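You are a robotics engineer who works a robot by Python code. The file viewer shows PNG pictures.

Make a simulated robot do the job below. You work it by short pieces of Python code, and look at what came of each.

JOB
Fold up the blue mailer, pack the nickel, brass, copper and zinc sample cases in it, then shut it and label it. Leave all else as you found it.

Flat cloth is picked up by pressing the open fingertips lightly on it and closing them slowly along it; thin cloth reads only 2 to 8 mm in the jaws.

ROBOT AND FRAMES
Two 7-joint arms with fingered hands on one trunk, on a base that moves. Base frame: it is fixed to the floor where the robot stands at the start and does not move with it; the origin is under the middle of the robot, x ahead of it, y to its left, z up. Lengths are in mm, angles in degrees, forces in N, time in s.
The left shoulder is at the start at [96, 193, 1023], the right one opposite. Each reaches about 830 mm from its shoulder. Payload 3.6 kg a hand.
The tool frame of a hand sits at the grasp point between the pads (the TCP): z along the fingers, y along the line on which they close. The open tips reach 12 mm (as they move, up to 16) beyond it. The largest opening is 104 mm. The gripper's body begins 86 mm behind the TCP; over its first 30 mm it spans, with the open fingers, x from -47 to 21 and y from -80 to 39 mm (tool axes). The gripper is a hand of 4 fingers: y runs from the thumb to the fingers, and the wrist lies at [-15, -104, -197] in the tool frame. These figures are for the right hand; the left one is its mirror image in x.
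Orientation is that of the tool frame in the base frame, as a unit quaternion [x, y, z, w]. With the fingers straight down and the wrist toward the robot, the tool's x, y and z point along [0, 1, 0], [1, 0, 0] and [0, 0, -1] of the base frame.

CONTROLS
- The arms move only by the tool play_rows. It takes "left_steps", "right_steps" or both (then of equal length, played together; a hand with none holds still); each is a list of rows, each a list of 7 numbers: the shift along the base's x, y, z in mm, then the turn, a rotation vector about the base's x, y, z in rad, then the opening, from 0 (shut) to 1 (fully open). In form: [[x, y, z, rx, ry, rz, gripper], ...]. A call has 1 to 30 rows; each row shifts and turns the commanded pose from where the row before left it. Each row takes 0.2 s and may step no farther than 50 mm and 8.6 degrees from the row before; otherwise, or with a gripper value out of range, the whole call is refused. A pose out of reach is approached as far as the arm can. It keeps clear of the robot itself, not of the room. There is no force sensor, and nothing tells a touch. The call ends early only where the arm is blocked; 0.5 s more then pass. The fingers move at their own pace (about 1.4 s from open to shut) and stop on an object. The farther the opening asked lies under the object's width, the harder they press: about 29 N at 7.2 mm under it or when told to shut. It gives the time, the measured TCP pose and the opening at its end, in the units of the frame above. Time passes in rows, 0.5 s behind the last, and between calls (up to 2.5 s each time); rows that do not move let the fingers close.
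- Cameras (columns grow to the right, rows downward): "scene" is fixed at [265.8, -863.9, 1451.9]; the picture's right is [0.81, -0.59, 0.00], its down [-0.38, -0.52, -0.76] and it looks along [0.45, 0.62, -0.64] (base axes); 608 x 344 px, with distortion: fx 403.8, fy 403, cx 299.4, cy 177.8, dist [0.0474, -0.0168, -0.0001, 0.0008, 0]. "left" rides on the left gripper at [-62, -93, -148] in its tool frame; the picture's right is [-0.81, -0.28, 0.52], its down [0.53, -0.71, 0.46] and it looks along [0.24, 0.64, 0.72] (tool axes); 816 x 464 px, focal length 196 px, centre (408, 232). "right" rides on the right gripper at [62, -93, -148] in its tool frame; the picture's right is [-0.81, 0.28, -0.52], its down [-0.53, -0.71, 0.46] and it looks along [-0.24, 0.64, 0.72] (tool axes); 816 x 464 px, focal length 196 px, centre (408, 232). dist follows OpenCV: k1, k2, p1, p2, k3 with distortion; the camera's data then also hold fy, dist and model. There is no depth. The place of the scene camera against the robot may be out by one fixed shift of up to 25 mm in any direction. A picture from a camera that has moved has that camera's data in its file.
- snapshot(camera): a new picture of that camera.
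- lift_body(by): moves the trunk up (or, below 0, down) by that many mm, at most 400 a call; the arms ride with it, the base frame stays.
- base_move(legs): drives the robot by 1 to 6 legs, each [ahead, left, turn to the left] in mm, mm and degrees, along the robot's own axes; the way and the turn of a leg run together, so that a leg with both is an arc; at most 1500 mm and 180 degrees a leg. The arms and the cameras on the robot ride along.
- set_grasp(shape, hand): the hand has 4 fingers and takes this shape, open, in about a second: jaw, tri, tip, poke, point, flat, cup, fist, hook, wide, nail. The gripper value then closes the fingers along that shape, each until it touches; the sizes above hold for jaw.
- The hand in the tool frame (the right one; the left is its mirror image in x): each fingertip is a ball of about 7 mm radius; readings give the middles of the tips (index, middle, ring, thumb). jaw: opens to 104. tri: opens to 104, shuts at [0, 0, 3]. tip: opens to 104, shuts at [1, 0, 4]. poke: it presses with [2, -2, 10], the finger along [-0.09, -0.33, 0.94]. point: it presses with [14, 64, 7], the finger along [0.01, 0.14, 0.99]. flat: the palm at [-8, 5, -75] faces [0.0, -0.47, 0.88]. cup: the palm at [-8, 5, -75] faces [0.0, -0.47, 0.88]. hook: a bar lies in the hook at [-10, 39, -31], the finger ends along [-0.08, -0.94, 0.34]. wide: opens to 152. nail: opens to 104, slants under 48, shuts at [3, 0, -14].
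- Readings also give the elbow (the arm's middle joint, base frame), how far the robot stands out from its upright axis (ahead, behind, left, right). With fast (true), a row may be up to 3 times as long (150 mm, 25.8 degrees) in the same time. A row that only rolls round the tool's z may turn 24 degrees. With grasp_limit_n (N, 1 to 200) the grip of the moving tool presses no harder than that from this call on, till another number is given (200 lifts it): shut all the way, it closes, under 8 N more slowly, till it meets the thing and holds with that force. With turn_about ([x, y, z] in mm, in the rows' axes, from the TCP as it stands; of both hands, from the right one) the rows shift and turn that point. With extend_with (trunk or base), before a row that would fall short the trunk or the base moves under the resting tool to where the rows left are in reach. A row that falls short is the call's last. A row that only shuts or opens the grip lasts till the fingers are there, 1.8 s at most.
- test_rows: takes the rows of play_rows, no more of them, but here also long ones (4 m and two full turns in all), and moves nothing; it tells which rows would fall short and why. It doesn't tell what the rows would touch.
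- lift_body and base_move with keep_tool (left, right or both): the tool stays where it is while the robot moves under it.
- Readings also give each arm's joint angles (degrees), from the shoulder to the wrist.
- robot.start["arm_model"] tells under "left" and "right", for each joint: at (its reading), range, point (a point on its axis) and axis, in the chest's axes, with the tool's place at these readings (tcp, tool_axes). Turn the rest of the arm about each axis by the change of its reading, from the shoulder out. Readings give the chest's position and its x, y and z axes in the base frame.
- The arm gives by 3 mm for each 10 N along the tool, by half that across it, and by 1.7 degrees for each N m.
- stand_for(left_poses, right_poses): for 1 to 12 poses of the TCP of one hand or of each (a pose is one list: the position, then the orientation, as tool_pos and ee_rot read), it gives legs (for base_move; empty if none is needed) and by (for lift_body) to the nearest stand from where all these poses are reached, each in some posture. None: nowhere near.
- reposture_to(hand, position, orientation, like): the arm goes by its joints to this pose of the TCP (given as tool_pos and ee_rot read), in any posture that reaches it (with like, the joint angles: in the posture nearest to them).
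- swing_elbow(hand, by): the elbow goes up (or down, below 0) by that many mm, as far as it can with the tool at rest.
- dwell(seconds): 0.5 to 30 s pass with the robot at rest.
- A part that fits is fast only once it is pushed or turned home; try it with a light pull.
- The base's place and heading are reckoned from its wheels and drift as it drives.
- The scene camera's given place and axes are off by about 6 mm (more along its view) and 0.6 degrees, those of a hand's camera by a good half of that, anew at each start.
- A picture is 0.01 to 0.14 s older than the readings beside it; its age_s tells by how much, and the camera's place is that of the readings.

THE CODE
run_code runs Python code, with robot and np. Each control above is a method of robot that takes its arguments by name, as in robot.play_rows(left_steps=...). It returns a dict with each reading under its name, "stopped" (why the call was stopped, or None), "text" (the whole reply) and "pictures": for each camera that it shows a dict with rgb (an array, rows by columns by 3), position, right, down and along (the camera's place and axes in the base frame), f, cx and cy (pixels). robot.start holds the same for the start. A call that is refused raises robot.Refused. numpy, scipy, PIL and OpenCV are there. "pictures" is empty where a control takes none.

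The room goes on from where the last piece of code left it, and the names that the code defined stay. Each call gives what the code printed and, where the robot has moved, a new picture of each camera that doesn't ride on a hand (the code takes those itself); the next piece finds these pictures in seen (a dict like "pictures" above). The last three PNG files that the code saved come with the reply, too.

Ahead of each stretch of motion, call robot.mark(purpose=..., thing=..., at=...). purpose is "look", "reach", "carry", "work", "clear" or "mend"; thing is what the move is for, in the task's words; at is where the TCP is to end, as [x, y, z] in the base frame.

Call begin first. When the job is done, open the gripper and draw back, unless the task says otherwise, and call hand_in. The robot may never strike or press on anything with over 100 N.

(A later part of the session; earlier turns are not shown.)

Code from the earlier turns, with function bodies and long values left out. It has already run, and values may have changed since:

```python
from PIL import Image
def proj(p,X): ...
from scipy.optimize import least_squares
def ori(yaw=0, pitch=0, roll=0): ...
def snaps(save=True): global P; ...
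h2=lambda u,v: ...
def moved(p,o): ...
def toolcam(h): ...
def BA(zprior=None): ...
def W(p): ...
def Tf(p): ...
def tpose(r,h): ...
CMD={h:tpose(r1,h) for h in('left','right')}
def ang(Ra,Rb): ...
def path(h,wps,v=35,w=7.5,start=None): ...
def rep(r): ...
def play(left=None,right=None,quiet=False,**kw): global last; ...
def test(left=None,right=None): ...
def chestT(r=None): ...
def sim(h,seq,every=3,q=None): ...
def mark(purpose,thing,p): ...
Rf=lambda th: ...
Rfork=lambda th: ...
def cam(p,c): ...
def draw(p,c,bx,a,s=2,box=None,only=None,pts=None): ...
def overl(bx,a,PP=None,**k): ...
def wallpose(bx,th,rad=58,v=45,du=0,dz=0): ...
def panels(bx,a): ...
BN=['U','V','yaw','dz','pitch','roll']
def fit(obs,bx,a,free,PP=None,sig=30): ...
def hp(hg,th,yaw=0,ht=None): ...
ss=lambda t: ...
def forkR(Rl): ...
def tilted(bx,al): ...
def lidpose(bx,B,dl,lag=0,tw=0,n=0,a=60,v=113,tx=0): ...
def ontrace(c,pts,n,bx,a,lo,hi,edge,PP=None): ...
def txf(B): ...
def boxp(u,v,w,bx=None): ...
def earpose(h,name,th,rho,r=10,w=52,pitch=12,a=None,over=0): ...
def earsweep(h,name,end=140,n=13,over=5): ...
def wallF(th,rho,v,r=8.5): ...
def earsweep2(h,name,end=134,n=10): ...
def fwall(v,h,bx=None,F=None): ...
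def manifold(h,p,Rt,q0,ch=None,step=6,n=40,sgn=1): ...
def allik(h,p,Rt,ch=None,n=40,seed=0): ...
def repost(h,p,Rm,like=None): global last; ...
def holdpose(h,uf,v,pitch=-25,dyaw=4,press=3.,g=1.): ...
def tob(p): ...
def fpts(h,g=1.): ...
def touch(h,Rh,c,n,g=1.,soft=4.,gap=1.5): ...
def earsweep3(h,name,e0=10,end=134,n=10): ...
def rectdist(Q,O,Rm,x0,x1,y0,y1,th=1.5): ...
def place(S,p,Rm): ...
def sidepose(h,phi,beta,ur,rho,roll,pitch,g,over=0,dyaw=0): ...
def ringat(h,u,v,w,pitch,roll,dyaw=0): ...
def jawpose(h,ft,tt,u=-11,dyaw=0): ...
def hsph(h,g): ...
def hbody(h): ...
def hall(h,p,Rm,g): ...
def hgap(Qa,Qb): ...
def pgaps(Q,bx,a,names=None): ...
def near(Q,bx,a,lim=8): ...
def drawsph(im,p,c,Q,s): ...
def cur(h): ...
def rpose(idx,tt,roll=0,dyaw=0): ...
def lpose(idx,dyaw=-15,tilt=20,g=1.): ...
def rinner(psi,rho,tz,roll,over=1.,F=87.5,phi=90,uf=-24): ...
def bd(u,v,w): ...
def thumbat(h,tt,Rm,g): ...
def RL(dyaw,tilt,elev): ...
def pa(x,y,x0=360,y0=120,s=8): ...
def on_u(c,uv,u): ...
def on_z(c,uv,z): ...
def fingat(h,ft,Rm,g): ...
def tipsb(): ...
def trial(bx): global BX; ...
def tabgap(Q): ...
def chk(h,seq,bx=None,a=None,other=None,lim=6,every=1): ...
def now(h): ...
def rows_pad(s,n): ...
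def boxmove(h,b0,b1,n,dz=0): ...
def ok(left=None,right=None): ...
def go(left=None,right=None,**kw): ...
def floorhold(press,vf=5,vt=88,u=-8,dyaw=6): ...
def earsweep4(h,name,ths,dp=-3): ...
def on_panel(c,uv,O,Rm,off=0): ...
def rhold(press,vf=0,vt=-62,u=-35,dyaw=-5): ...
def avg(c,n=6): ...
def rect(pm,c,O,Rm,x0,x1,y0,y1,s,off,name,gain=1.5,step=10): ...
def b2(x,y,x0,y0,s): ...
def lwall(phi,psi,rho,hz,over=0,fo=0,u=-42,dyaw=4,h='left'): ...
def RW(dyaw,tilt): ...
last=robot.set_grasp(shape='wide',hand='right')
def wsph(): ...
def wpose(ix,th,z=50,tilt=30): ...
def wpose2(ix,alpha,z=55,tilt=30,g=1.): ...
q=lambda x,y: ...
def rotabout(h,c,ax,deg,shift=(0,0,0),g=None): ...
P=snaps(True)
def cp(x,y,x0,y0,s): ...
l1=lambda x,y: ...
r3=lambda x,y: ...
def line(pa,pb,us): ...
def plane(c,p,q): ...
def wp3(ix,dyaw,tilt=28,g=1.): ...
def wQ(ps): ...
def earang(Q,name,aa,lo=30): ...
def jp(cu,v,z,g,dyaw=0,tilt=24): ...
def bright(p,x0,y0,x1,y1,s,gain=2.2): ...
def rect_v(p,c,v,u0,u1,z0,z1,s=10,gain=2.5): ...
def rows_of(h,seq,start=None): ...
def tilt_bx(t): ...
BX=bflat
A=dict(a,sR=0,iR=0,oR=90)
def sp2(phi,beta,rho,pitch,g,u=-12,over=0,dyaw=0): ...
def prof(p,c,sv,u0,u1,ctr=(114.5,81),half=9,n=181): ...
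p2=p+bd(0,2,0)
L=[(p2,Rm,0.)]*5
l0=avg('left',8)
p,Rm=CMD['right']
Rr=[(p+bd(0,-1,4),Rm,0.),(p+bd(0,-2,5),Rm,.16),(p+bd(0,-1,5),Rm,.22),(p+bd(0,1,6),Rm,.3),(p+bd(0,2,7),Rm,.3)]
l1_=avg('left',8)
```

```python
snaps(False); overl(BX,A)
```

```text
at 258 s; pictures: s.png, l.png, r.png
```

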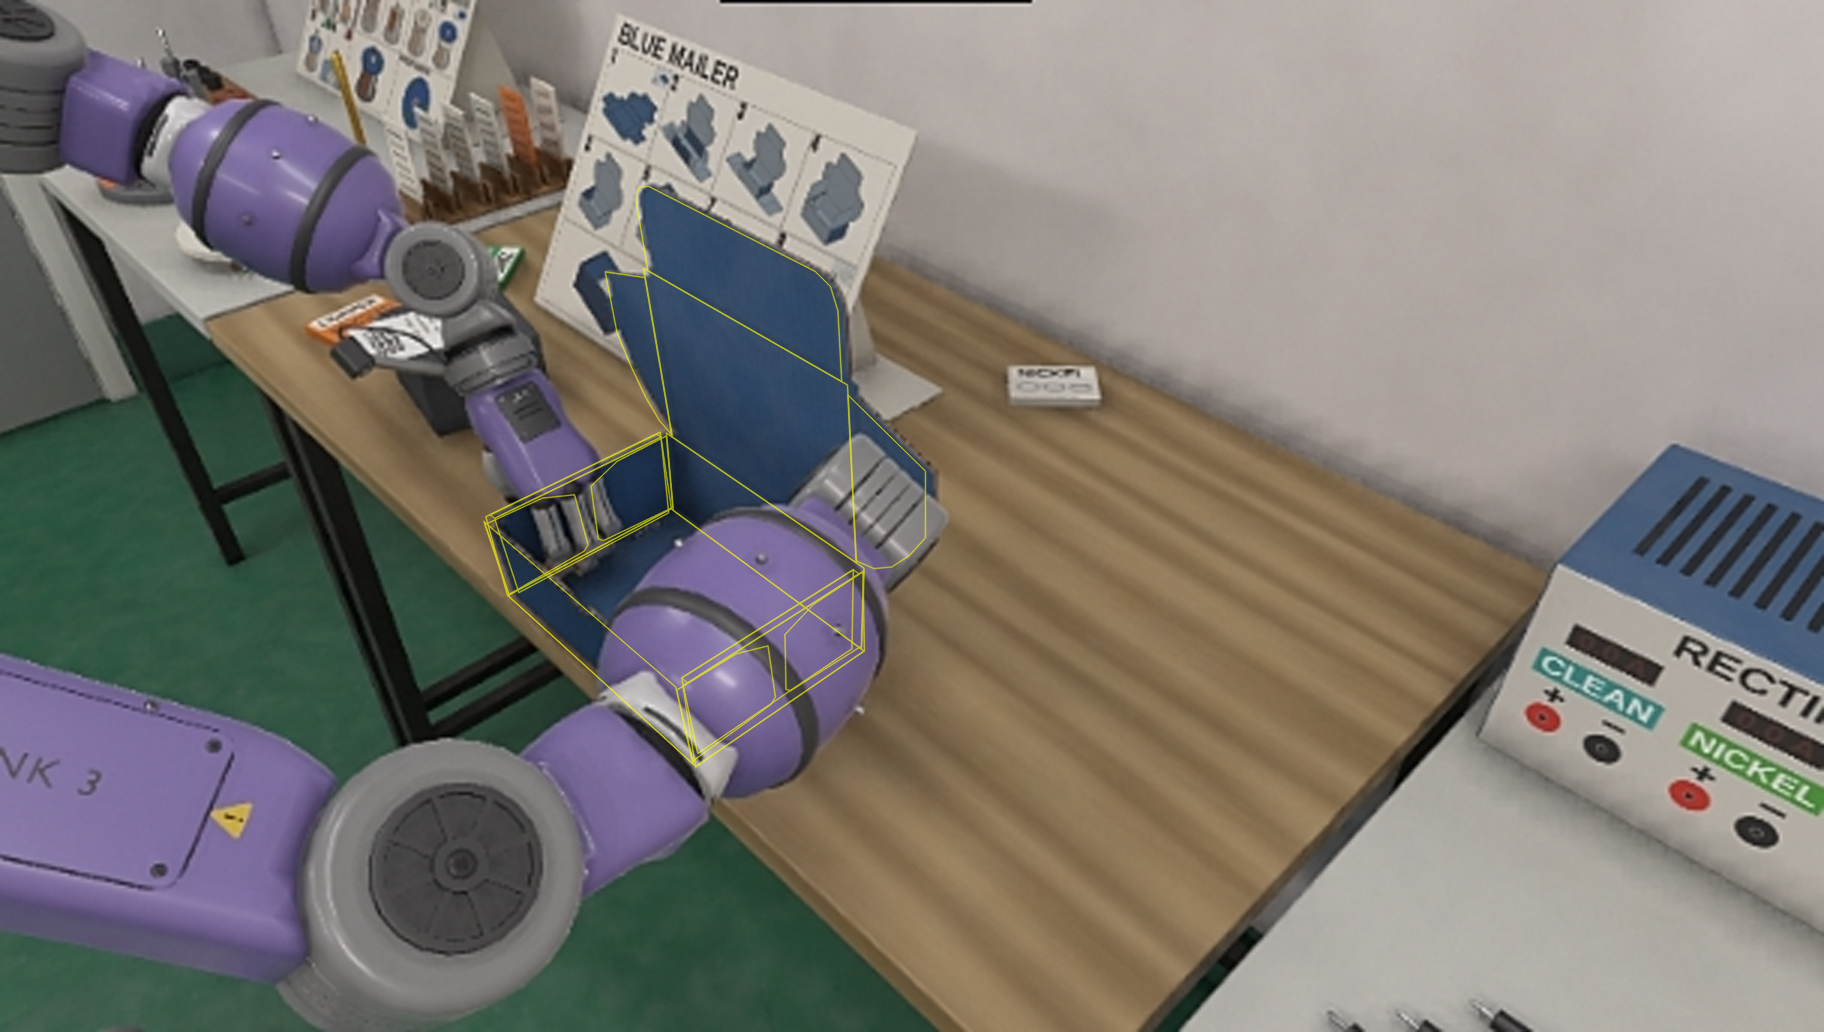

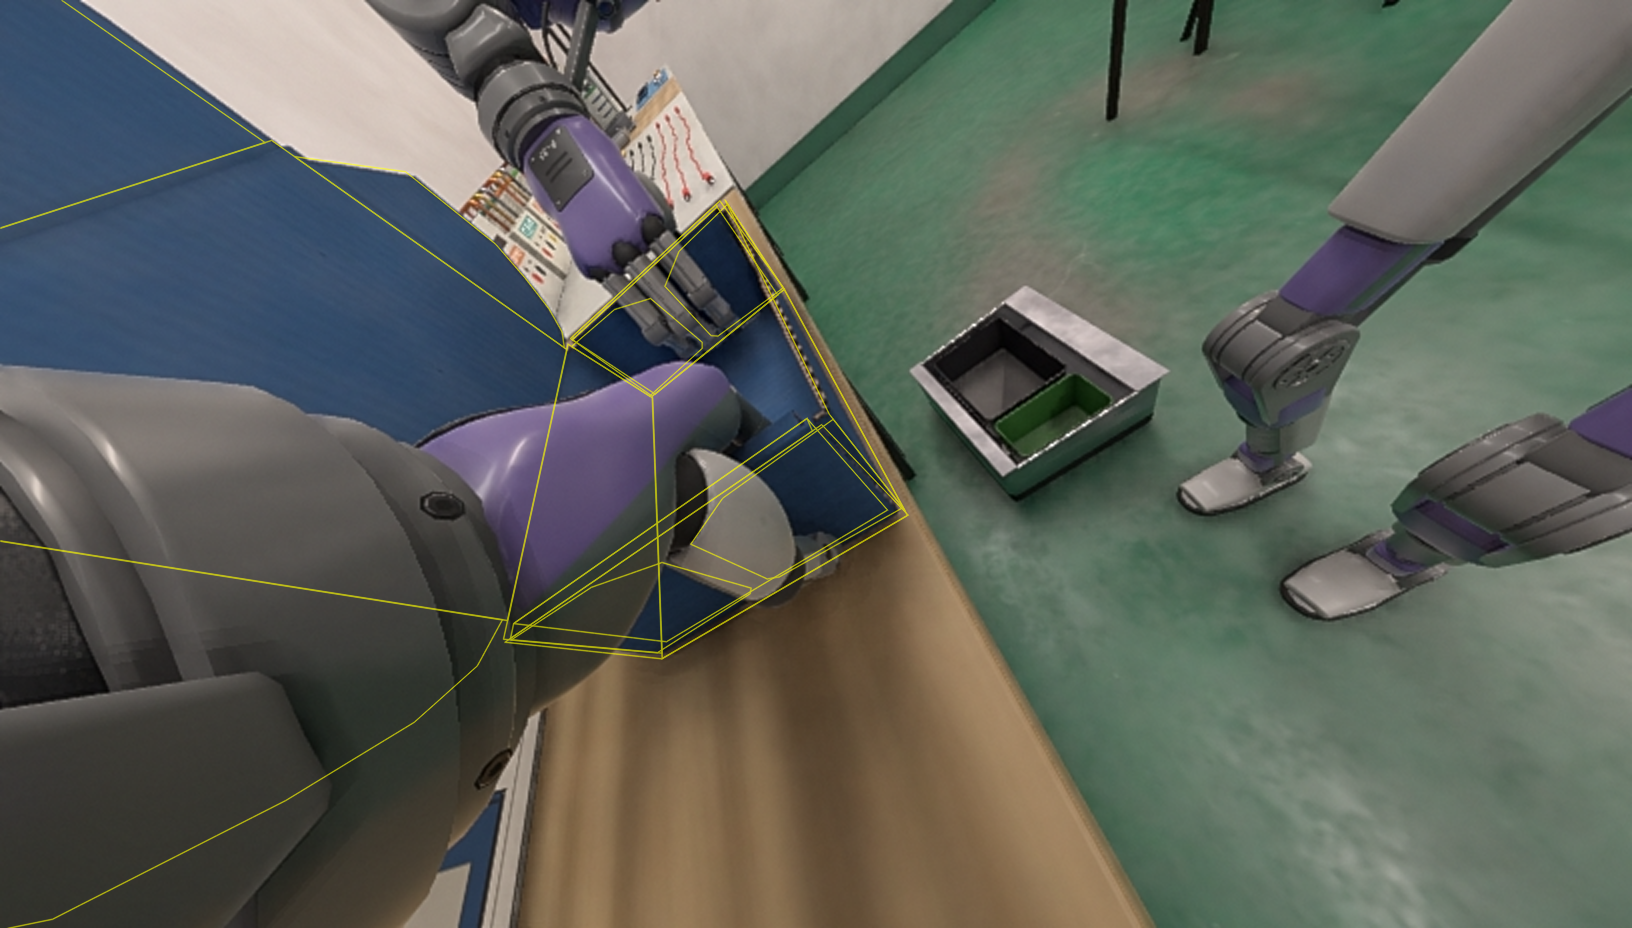

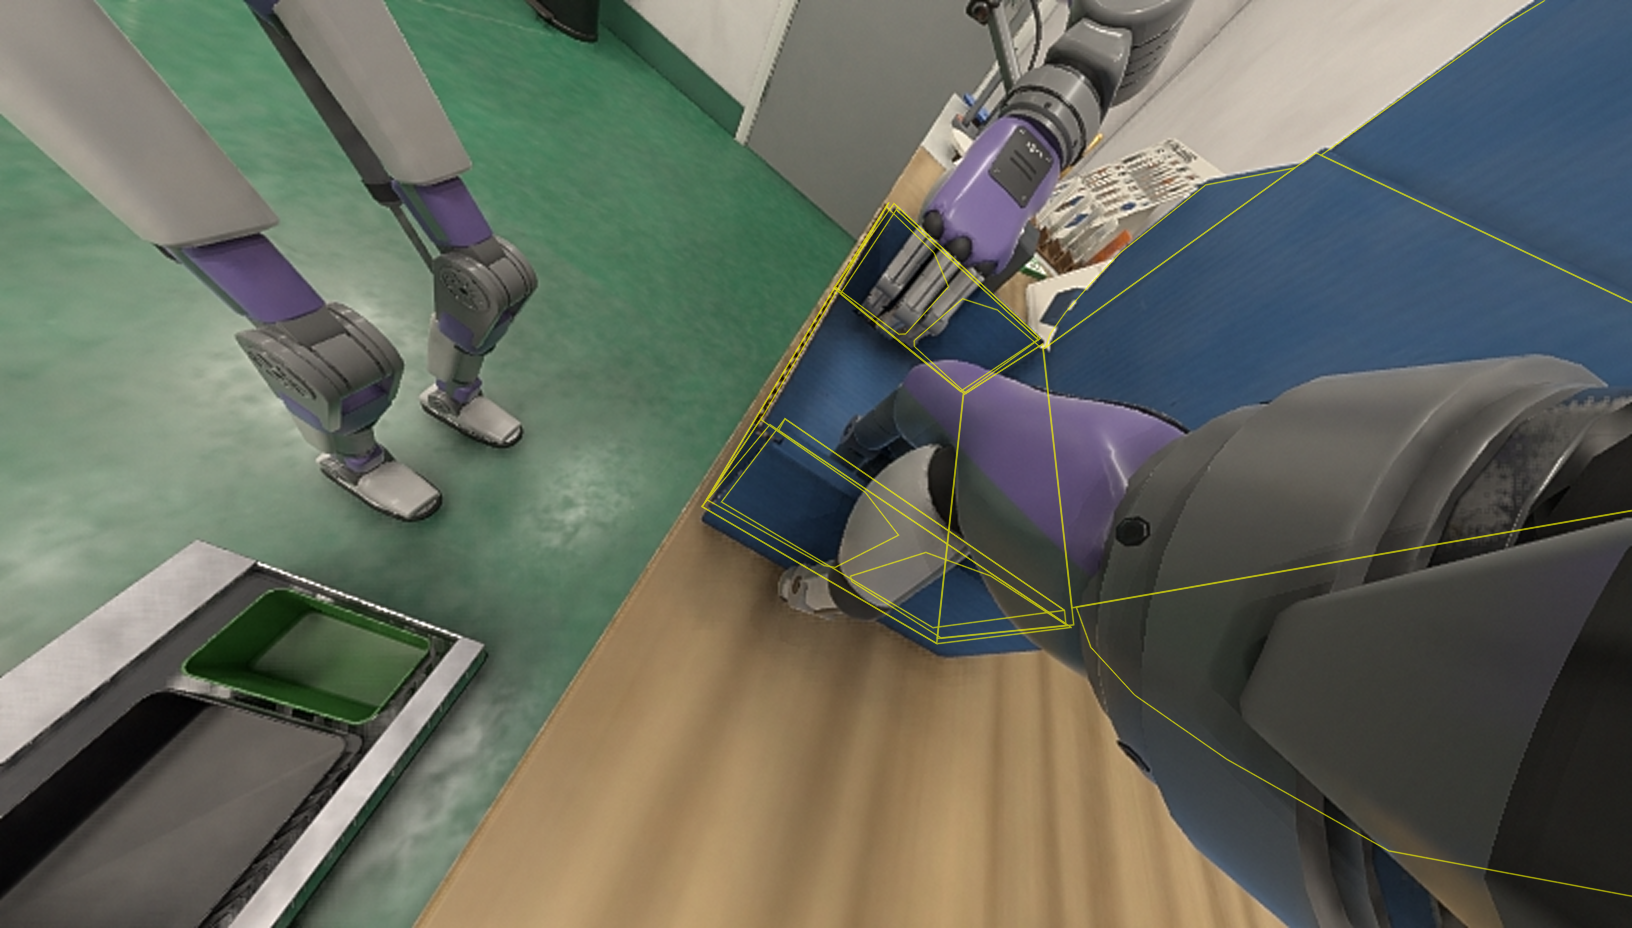

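```python
pl_=avg('left',8); pr_=avg('right',8); PP={'left':pl_,'right':pr_,'scene':P['scene']}
Image.fromarray(bright(pl_,380,190,470,270,10,1.6)).save('c1.png'); Image.fromarray(bright(pr_,340,195,430,275,10,1.6)).save('c2.png')
```

```text
at 258 s; pictures: c1.png, c2.png
```

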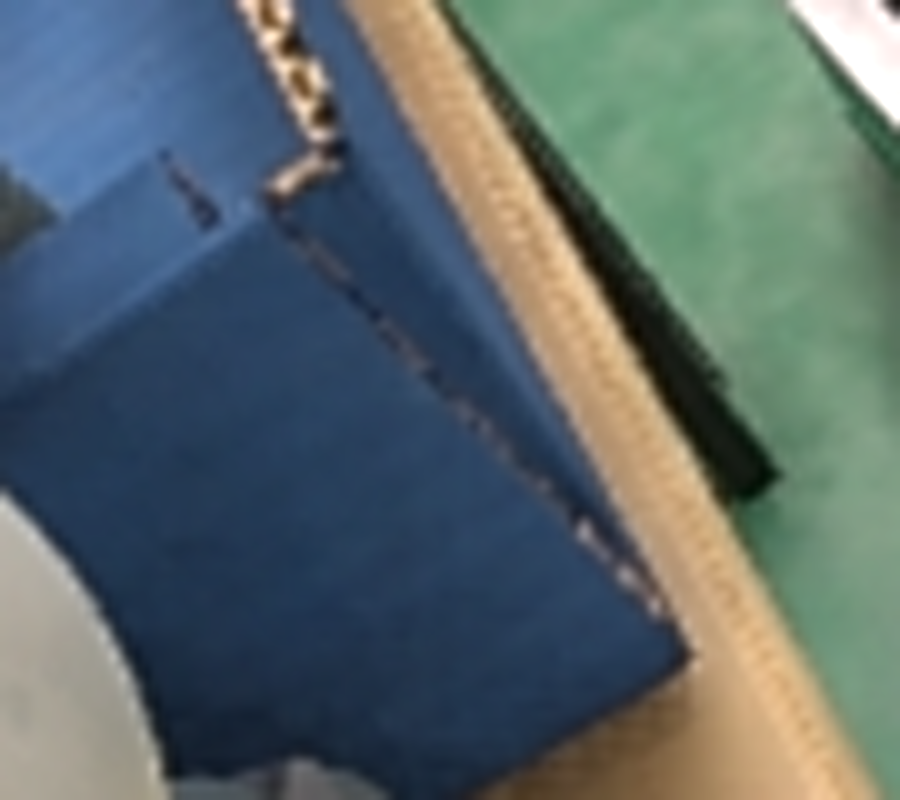

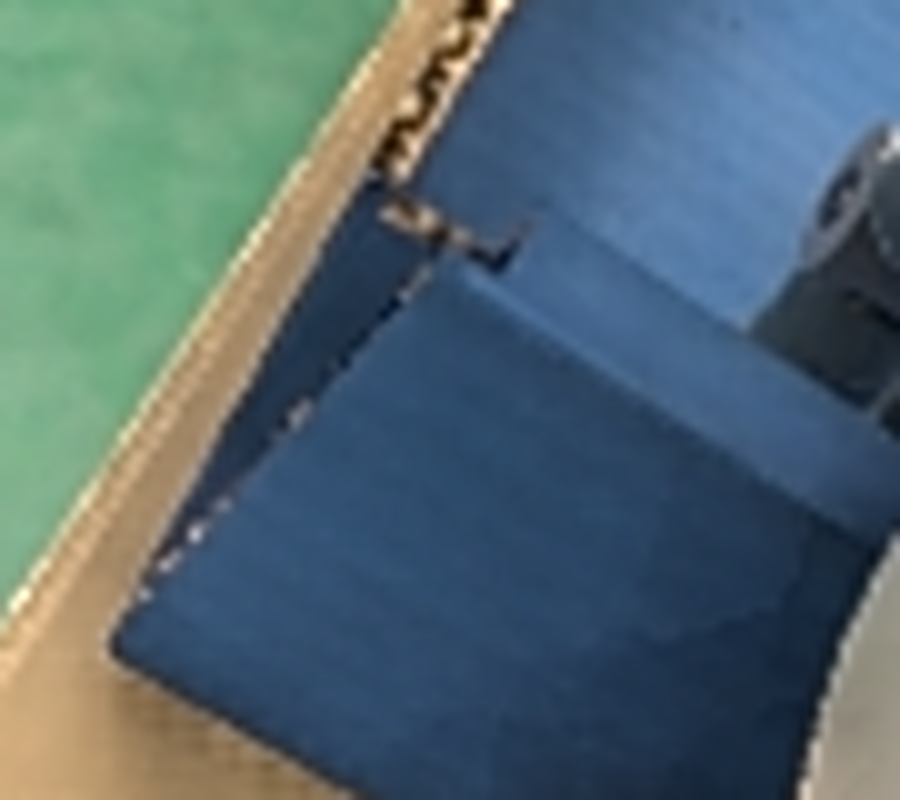

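```python
def fit3(obs,bx,a,free,PP,sig=30):
    """obs: (camera,panel,local xyz,native pixel)"""
    bx=list(bx); a=dict(a); C={c:cam(PP[c],c.rstrip('0123456789')) for c in PP}
    x0=np.array([bx[BN.index(n)] if n in BN else a.get(n,0) for n in free],float)
    def un(x):
        b=list(bx);aa=dict(a)
        for n,v in zip(free,x):
            if n in BN: b[BN.index(n)]=float(v)
            else: aa[n]=float(v)
        return b,aa
    def res(x):
        fr=panels(*un(x))[1]
        return np.r_[np.ravel([proj(C[c],fr[n][0]+fr[n][1]@np.array(l,float))[0]-np.array(uv) for c,n,l,uv in obs]),(x-x0)/sig]
    s=least_squares(res,x0,loss='soft_l1'); b,aa=un(s.x)
    print('fit',np.round(b,1).tolist(),{k:round(aa[k],1) for k in free if k in aa},'res',np.linalg.norm(s.fun[:2*len(obs)].reshape(-1,2),axis=1).round(1).tolist())
    return b,aa
cl=lambda x,y:cp(x,y,380,190,10); cr=lambda x,y:cp(x,y,340,195,10)
obs=[('left','oL',(-77,0,-1.5),cl(690,660)),('left','oL',(-77,77.7,-1.5),cl(268,212)),('left','F',(-76.8,114.6,0),cl(330,155)),('left','oL',(77,0,-1.5),h2(662,657)),
('right','oR',(-77,0,-1.5),cr(108,648)),('right','oR',(-77,-77.7,-1.5),cr(442,258)),('right','F',(-76.8,-114.6,0),cr(388,192)),('right','oR',(77,0,-1.5),h2(943,657)),
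('left','F',(-76.8,-114.6,0),h2(726,203)),('left','lid',(148.5,-106.8,0),h2(288,146)),('right','lid',(148.5,106.8,0),h2(1326,149))]
print(BN)
b,a=fit3(obs,BX,A,BN[:3]+['F','oL','oR','lid'],PP)
b2_,a2=fit3(obs,BX,A,BN[:4]+[BN[5],'F','oL','oR','lid'],PP)
```

```text
['U', 'V', 'yaw', 'dz', 'pitch', 'roll']
fit [87.2, 42.0, 0.3, 1.5, 0.0, 0.0] {'F': 85.5, 'oL': 89.7, 'oR': 90.0, 'lid': 5.4} res [1.2, 0.5, 3.2, 2.3, 0.5, 0.9, 1.8, 2.0, 2.7, 6.8, 4.3]
fit [87.0, 43.7, 0.5, 0.6, 0.0, 1.0] {'F': 85.6, 'oL': 89.0, 'oR': 91.5, 'lid': 5.5} res [2.0, 0.3, 4.1, 2.4, 0.4, 0.5, 0.7, 4.0, 0.2, 1.0, 2.4]
at 258 s; pictures: none, as the robot has not moved
```

```python
BX,A=b,dict(a,oL=90,oR=90)
Rq=ori(BX[2]+90,18); p,Rm=CMD['right']
a1=jawpose('right',(93,78),(139,77),u=-23); a2_=fingat('right',(-10,-110,99),Rq,.3); c1=fingat('right',(-10,-112.5,92),Rq,.3); c2=fingat('right',(-10,-113,73),Rq,.3)
R1=path('right',[(*a1,2),(a2_[0]+bd(0,8,1),Rq,.3,2),(*c1,2)]); chk('right',R1,lim=4)
R2=path('right',[(*c2,4)],start=R1[-1])
mark('work','blue mailer right spine',c2[0])
go(right=R1+R2)
l2=avg('left',8); r2=avg('right',8)
Image.fromarray(np.hstack([bright(l1_,300,95,400,190,8,2),bright(l2,300,95,400,190,8,2)])).save('c1.png'); Image.fromarray(bright(r2,330,190,470,300,7,1.6)).save('c2.png')
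```

```text
right 5 {'oR': 3.9, 'sR': 2.8, 'iR': 2.8}
  left err [ 0.5  1.3 -2.5] w 12.9 [[-46.0, 107.9, 15.4], [-28.9, 105.6, 16.4], [-12.8, 105.5, 19.3], [-40.9, 124.9, 18.1]]
  right err [ 1.   1.  11.6] w 31.1 [[-25.6, -110.6, 85.6], [-9.2, -109.8, 86.4], [7.6, -113.1, 89.3], [-20.3, -156.1, 70.4]]
  t 260.1 None []
at 260 s; pictures: scene, c1.png, c2.png
```

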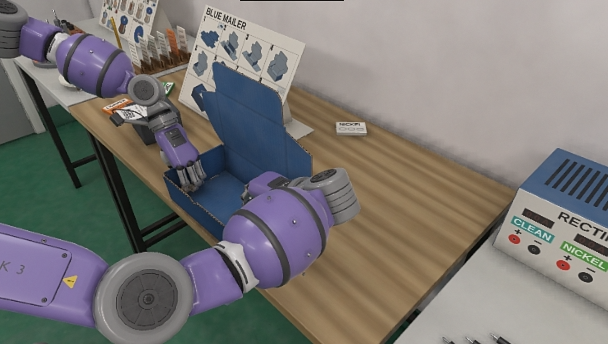

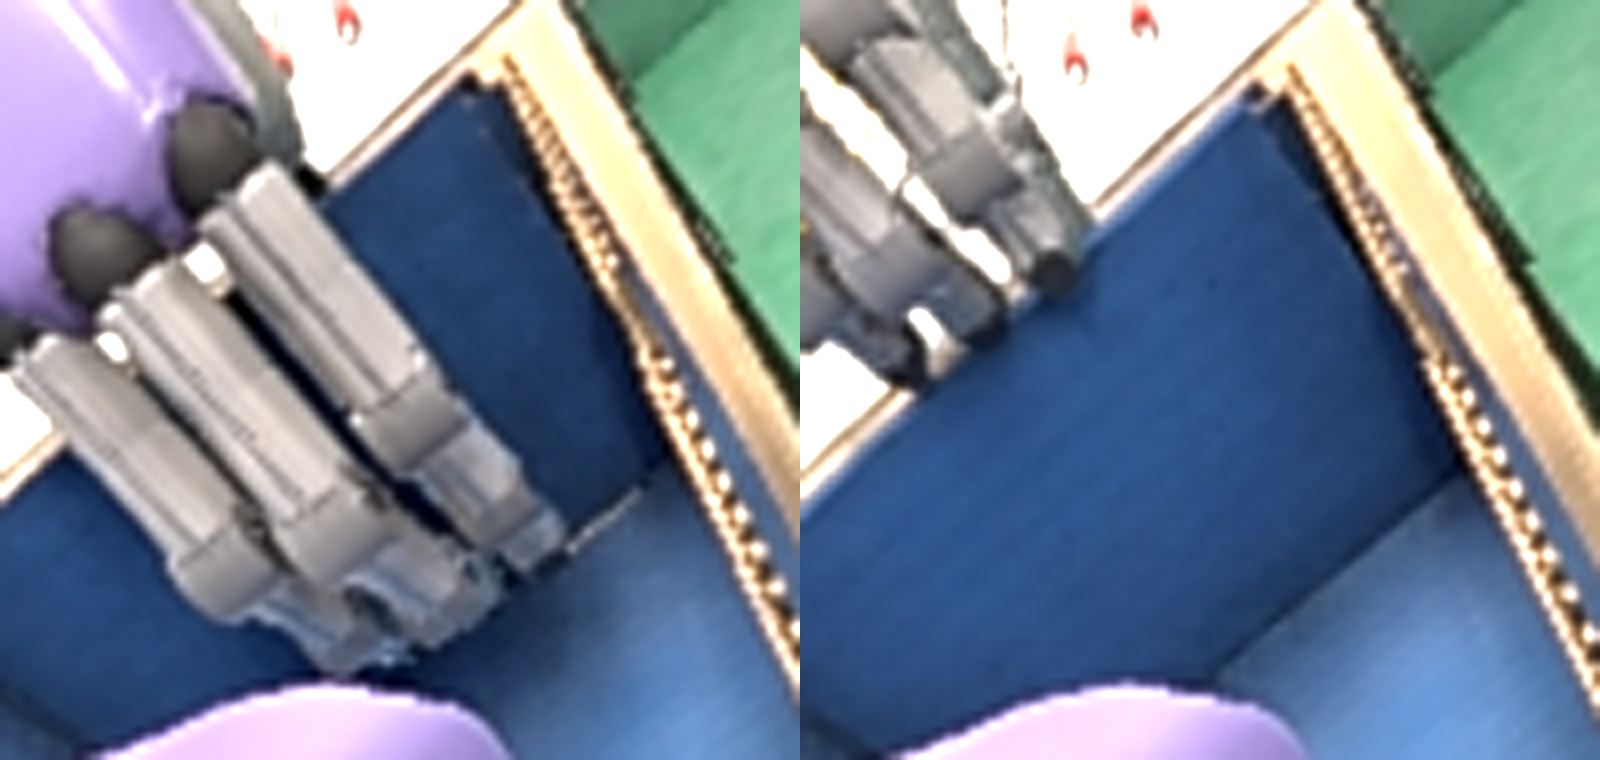

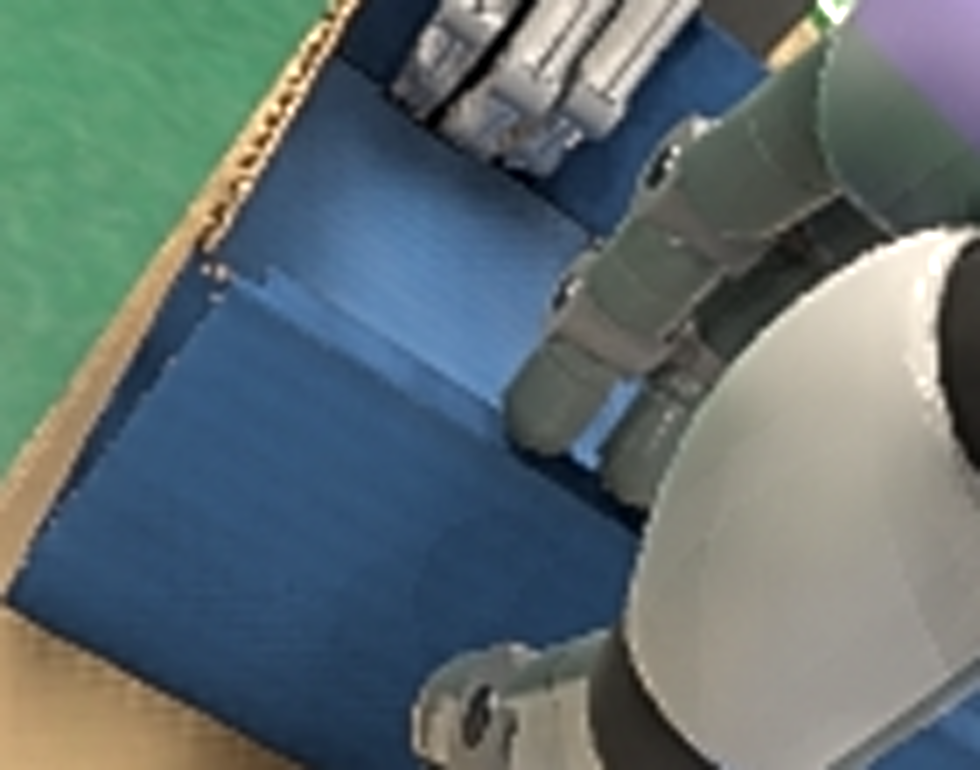

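```python
lp=tpose(last,'left'); QL=hall('left',*lp,.1)
for pitch in (18,25,32):
  for dy in (-4,-8,-12):
    for uc in (36,42):
        Rm=ori(BX[2]+90+dy,pitch); ps=fingat('right',(uc,110,87),Rm,.3); Q=hall('right',*ps)
        print(pitch,dy,uc,{k:v for k,v in near(Q,BX,A,12).items() if k[1:]!='L' and k[0]!='e'},'hand',round(hgap(Q,QL)),'tips',tob(Q[[17,35,53,67],:3]).round().tolist())
```

```text
18 -4 36 {'lid': 0.7, 'tuck': 1.4} hand 5 tips [[19.0, 111.0, 87.0], [36.0, 110.0, 87.0], [53.0, 108.0, 91.0], [22.0, 66.0, 74.0]]
18 -4 42 {'lid': -5.3, 'tuck': -4.4} hand 11 tips [[25.0, 111.0, 87.0], [42.0, 110.0, 87.0], [59.0, 108.0, 91.0], [28.0, 66.0, 74.0]]
18 -8 36 {'lid': 9.9, 'tuck': 10.5} hand 5 tips [[19.0, 112.0, 87.0], [36.0, 110.0, 87.0], [53.0, 106.0, 91.0], [19.0, 67.0, 74.0]]
18 -8 42 {'lid': 3.9, 'tuck': 4.6} hand 11 tips [[25.0, 112.0, 87.0], [42.0, 110.0, 87.0], [59.0, 106.0, 91.0], [25.0, 67.0, 74.0]]
18 -12 36 {} hand 5 tips [[19.0, 113.0, 87.0], [36.0, 110.0, 87.0], [52.0, 105.0, 91.0], [16.0, 69.0, 74.0]]
18 -12 42 {'lid': 6.3} hand 11 tips [[25.0, 113.0, 87.0], [42.0, 110.0, 87.0], [58.0, 105.0, 91.0], [22.0, 69.0, 74.0]]
25 -4 36 {'lid': 2.4, 'tuck': 6.6, 'wR': 8.3} hand 5 tips [[19.0, 111.0, 87.0], [36.0, 110.0, 87.0], [53.0, 107.0, 91.0], [22.0, 68.0, 69.0]]
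25 -4 42 {'lid': -3.6, 'tuck': 0.8, 'wR': 2.7} hand 11 tips [[25.0, 111.0, 87.0], [42.0, 110.0, 87.0], [59.0, 107.0, 91.0], [28.0, 68.0, 69.0]]
25 -8 36 {'lid': 11.8} hand 5 tips [[19.0, 112.0, 87.0], [36.0, 110.0, 87.0], [53.0, 106.0, 91.0], [19.0, 69.0, 69.0]]
25 -8 42 {'lid': 5.8} hand 11 tips [[25.0, 112.0, 87.0], [42.0, 110.0, 87.0], [59.0, 106.0, 91.0], [25.0, 69.0, 69.0]]
25 -12 36 {} hand 5 tips [[19.0, 113.0, 87.0], [36.0, 110.0, 87.0], [52.0, 105.0, 91.0], [16.0, 70.0, 69.0]]
25 -12 42 {'lid': 8.6} hand 11 tips [[25.0, 113.0, 87.0], [42.0, 110.0, 87.0], [58.0, 105.0, 91.0], [22.0, 70.0, 69.0]]
32 -4 36 {'lid': 4.1, 'wR': 7.6} hand 5 tips [[19.0, 111.0, 87.0], [36.0, 110.0, 87.0], [53.0, 107.0, 90.0], [22.0, 71.0, 64.0]]
32 -4 42 {'lid': -1.9, 'wR': 1.6} hand 11 tips [[25.0, 111.0, 87.0], [42.0, 110.0, 87.0], [59.0, 107.0, 90.0], [28.0, 71.0, 64.0]]
32 -8 36 {} hand 5 tips [[19.0, 112.0, 87.0], [36.0, 110.0, 87.0], [53.0, 106.0, 90.0], [20.0, 72.0, 64.0]]
32 -8 42 {'lid': 7.4} hand 11 tips [[25.0, 112.0, 87.0], [42.0, 110.0, 87.0], [59.0, 106.0, 90.0], [26.0, 72.0, 64.0]]
32 -12 36 {} hand 5 tips [[19.0, 113.0, 87.0], [36.0, 110.0, 87.0], [52.0, 104.0, 90.0], [17.0, 73.0, 64.0]]
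32 -12 42 {'lid': 10.8} hand 11 tips [[25.0, 113.0, 87.0], [42.0, 110.0, 87.0], [58.0, 104.0, 90.0], [23.0, 73.0, 64.0]]
at 260 s; pictures: none, as the robot has not moved
```

```python
Rp=ori(BX[2]+90-8,22)
wps=[(*fingat('right',(-10,-111,102),Rq,.3),2),(*fingat('right',(0,-70,118),Rq,.3),1),(*fingat('right',(32,40,116),Rp,.3),3),(*fingat('right',(40,100,104),Rp,.3),2),(*fingat('right',(40,109,96),Rp,.3),1)]
R1=path('right',wps); chk('right',R1,other=(*lp,.1),lim=5)
mark('reach','blue mailer left spine',R1[-1][0])
go(right=R1)
l3=avg('left',8); b0=avg('right',10)
Image.fromarray(np.hstack([bright(l2,300,95,400,190,8,2),bright(l3,300,95,400,190,8,2)])).save('c1.png'); Image.fromarray(bright(b0,290,200,470,340,6,2.2)).save('c2.png')
```

```text
right 0 {'oR': 1.5, 'sR': 0.2, 'iR': 0.2}
    right 8 {'hand': np.float64(10.8)}
    right 9 {'hand': np.float64(9.7)}
  left err [ 2.7 -0.5 -1.6] w 13.1 [[-43.8, 106.1, 16.3], [-26.6, 103.7, 17.3], [-10.3, 104.1, 21.7], [-38.7, 123.1, 19.0]]
  right err [-1.   0.4 -0.7] w 28.9 [[21.9, 111.9, 95.4], [38.6, 109.1, 94.9], [55.3, 106.0, 99.1], [21.7, 68.2, 78.4]]
  t 262.6 None []
at 263 s; pictures: scene, c1.png, c2.png
```

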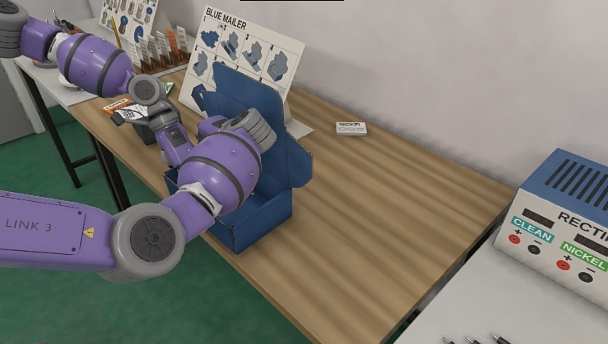

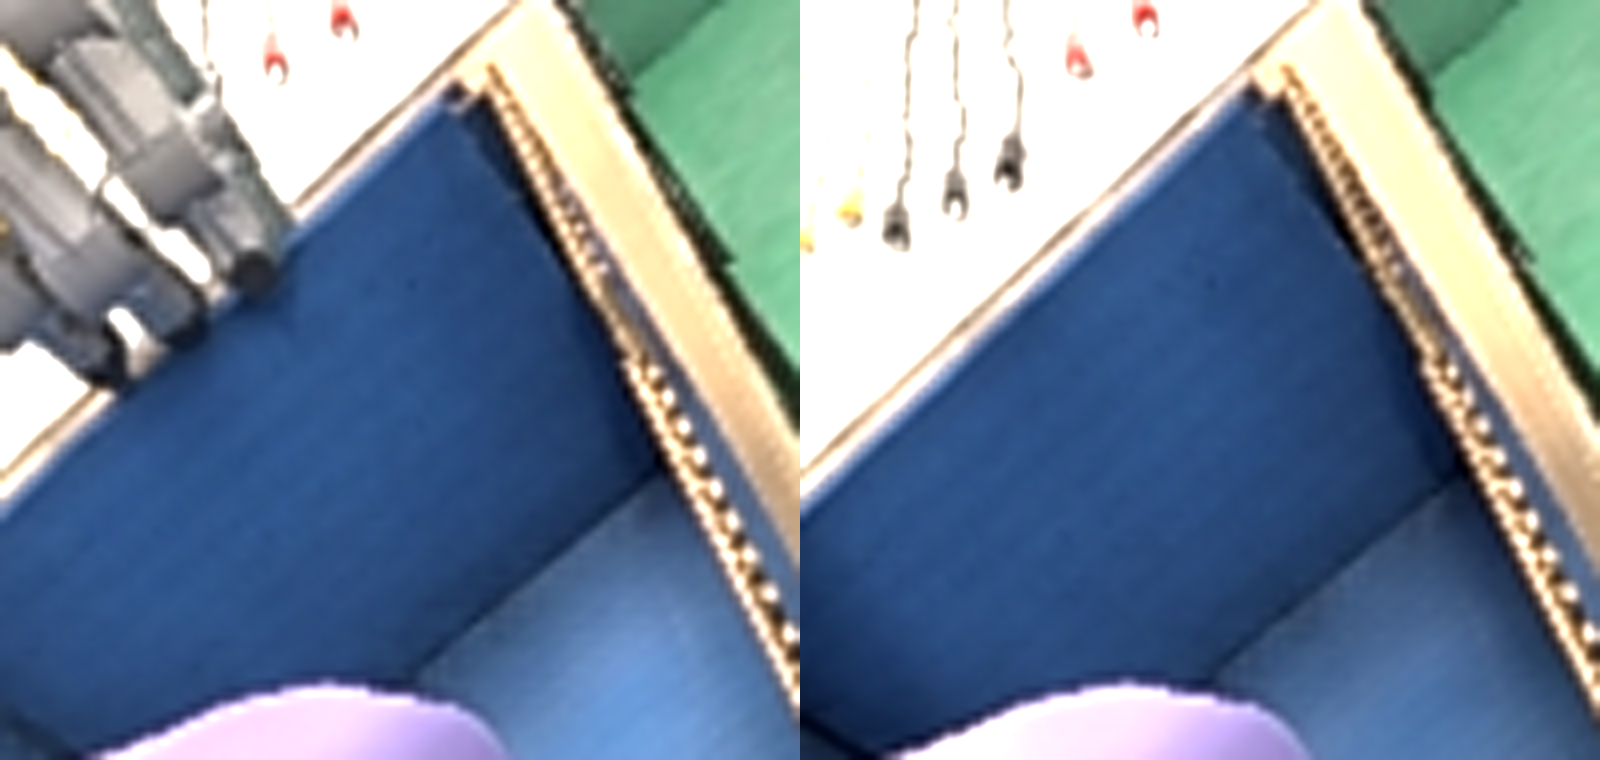

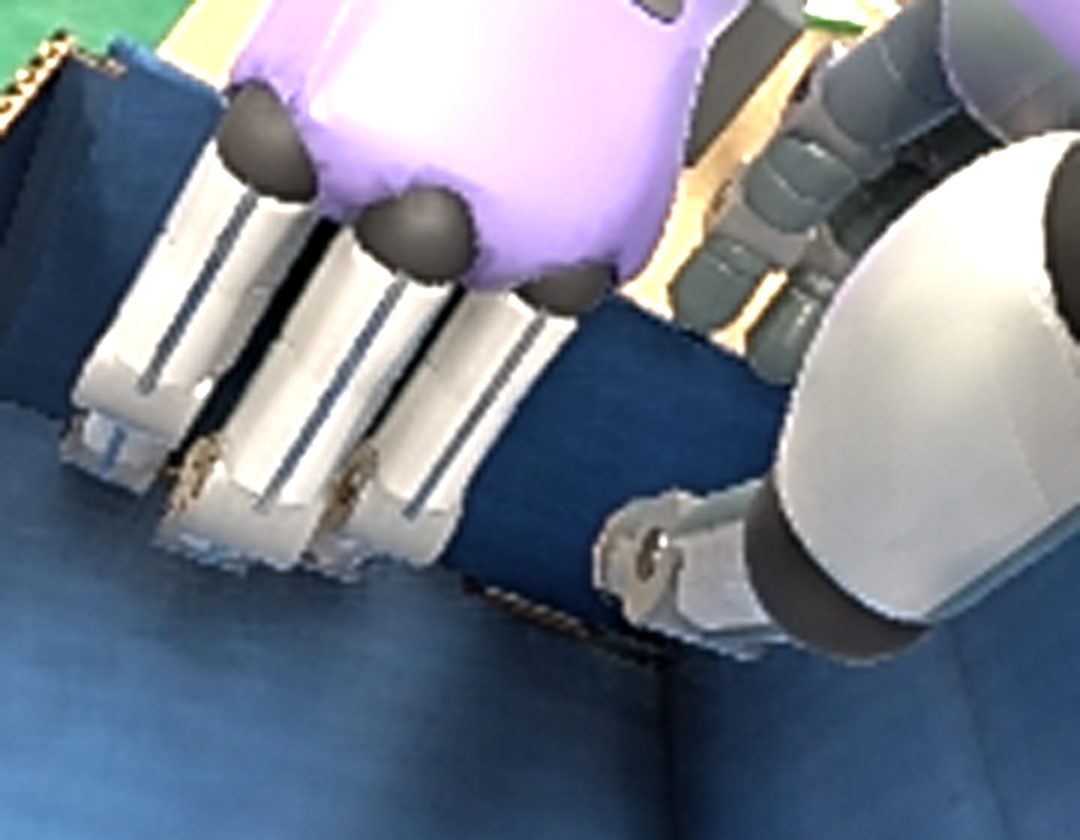

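```python
c1=fingat('right',(41,108,90),Rp,.3); c2=fingat('right',(41,107.5,71),Rp,.3)
Rr=path('right',[(*c1,1),(*c2,4)])
mark('work','blue mailer left spine',c2[0])
go(right=Rr)
b1=avg('right',10); l4=avg('left',8)
Image.fromarray(bright(b1,290,190,470,330,6,2.2)).save('c1.png')
i0=rect_v(b0,'right',110.5,-20,80,-6,16); i1=rect_v(b1,'right',110.5,-20,80,-6,16)
Image.fromarray(np.clip(np.vstack([i0,i1])*2.6,0,255).astype(np.uint8)).save('c2.png')
Image.fromarray(np.hstack([bright(l3,380,190,430,235,14,1.6),bright(l4,380,190,430,235,14,1.6)])).save('c3.png')
```

```text
left err [ 1.   1.6 -2.3] w 13.0 [[-45.9, 107.9, 16.9], [-28.9, 107.6, 17.4], [-11.8, 107.8, 20.2], [-40.1, 126.7, 16.3]]
  right err [-1.3  0.9 14.7] w 32.5 [[23.1, 118.2, 88.6], [39.1, 108.1, 86.1], [55.8, 104.9, 90.2], [22.5, 67.6, 68.2]]
  t 264.0 None []
at 264 s; pictures: scene, c1.png, c2.png, c3.png
```

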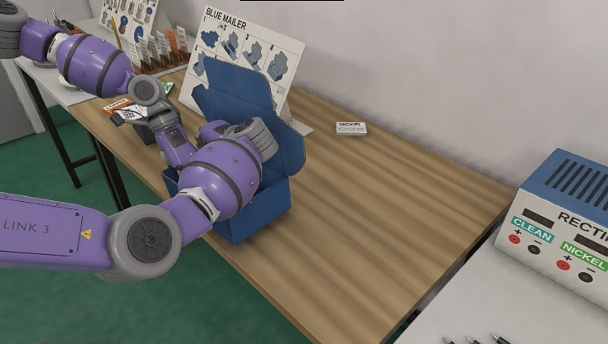

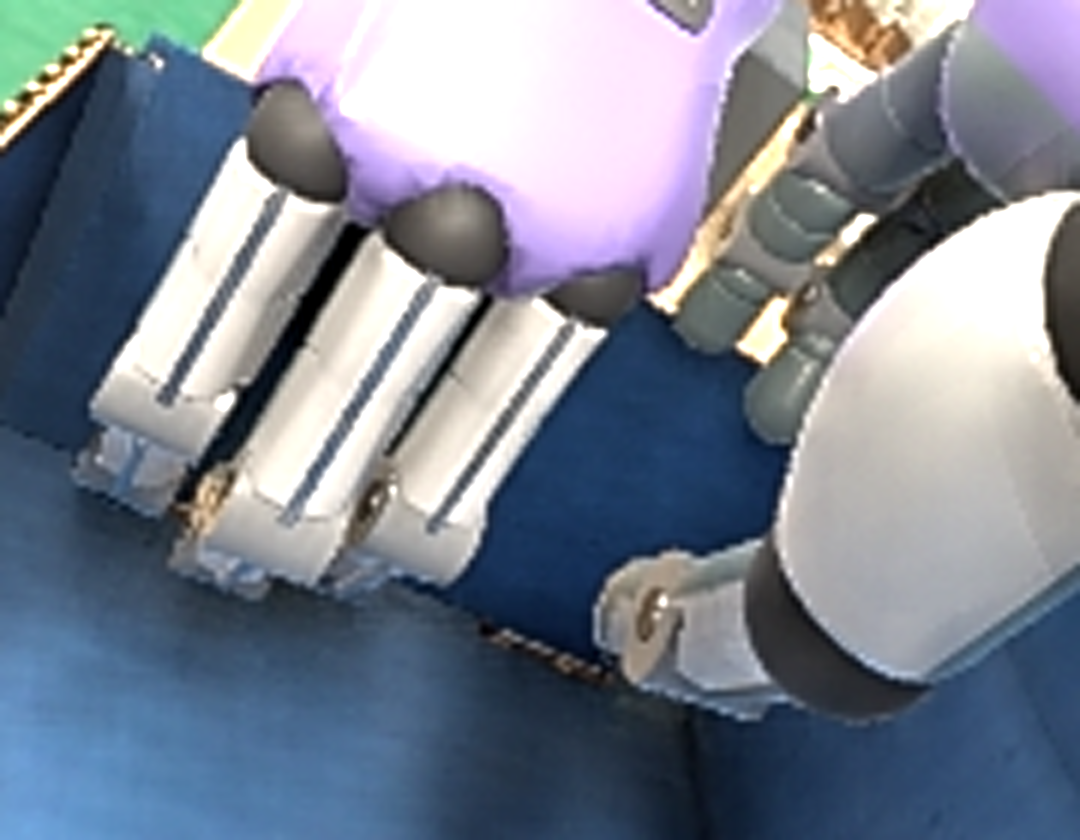

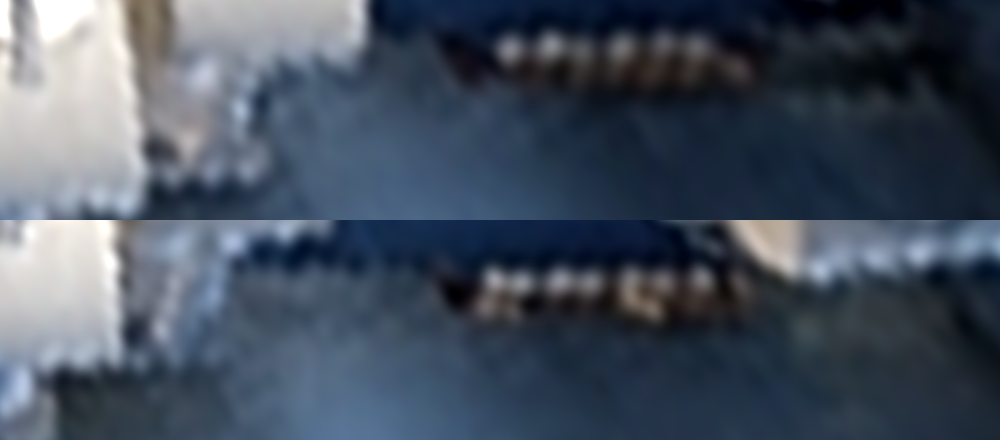

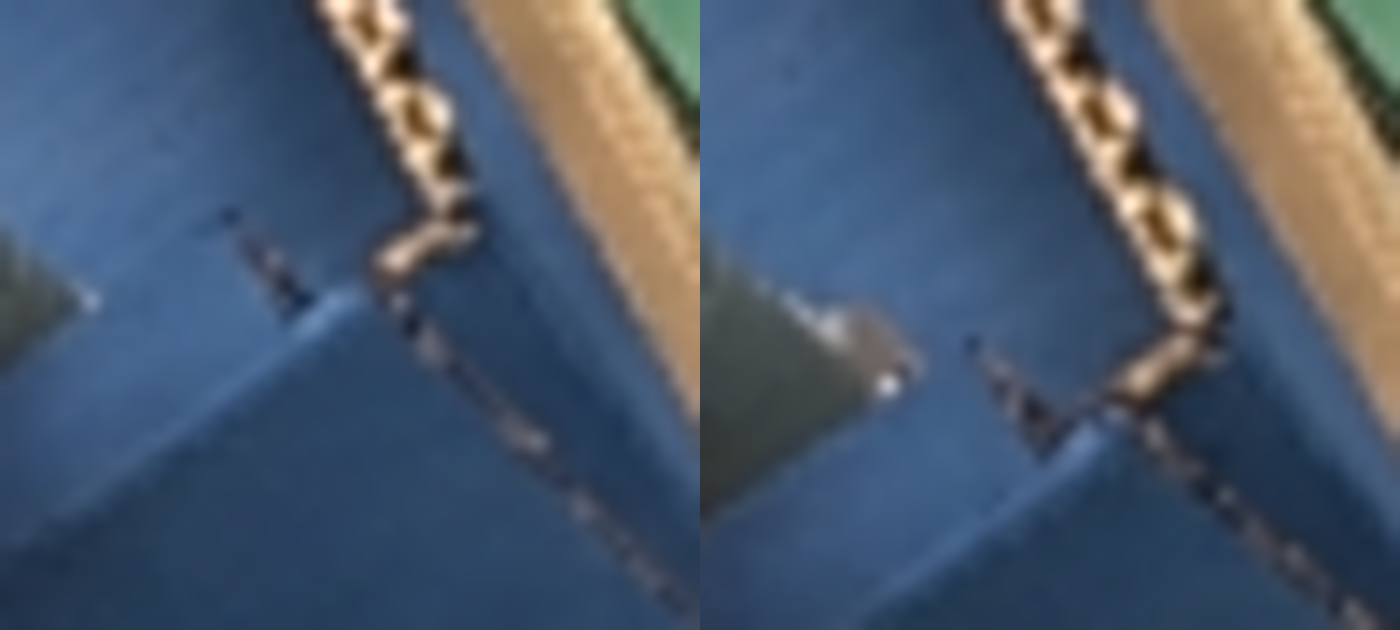

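```python
p,Rm=CMD['right']; Rr=path('right',[(p+bd(0,-6.5,0),Rm,.3,3)])
mark('work','blue mailer left spine',Rr[-1][0])
go(right=Rr)
p,Rm=CMD['left']
go(left=[(p+bd(0,.5,1),Rm,0.)]*3,grasp_limit_n=22)
b2p=avg('right',10); l5=avg('left',8)
Image.fromarray(bright(b2p,290,190,470,330,6,2.2)).save('c1.png')
i0=rect_v(b1,'right',110.5,-20,80,-6,16); i1=rect_v(b2p,'right',110.5,-20,80,-6,16)
Image.fromarray(np.clip(np.vstack([i0,i1])*2.6,0,255).astype(np.uint8)).save('c2.png')
Image.fromarray(np.hstack([bright(l3,380,190,430,235,14,1.6),bright(l5,380,190,430,235,14,1.6)])).save('c3.png')
```

```text
left err [ 1.9  0.3 -2.9] w 10.5 [[-42.2, 106.5, 14.4], [-27.2, 106.2, 15.7], [-11.5, 105.7, 19.9], [-38.4, 124.2, 16.6]]
  right err [-1.   3.5 15.8] w 30.3 [[22.9, 110.1, 88.1], [39.4, 104.1, 87.3], [56.1, 101.0, 91.4], [22.8, 63.8, 69.2]]
  t 265.1 None []
  left err [ 1.1  0.1 -3.6] w 8.8 [[-45.8, 106.6, 14.2], [-28.1, 106.6, 16.0], [-12.4, 106.1, 20.2], [-39.0, 125.9, 17.2]]
  right err [-1.7  5.1 16. ] w 29.9 [[22.7, 109.9, 88.1], [38.7, 105.8, 87.5], [55.4, 102.6, 91.6], [22.2, 65.4, 69.4]]
  t 266.2 None []
at 266 s; pictures: scene, c1.png, c2.png, c3.png
```

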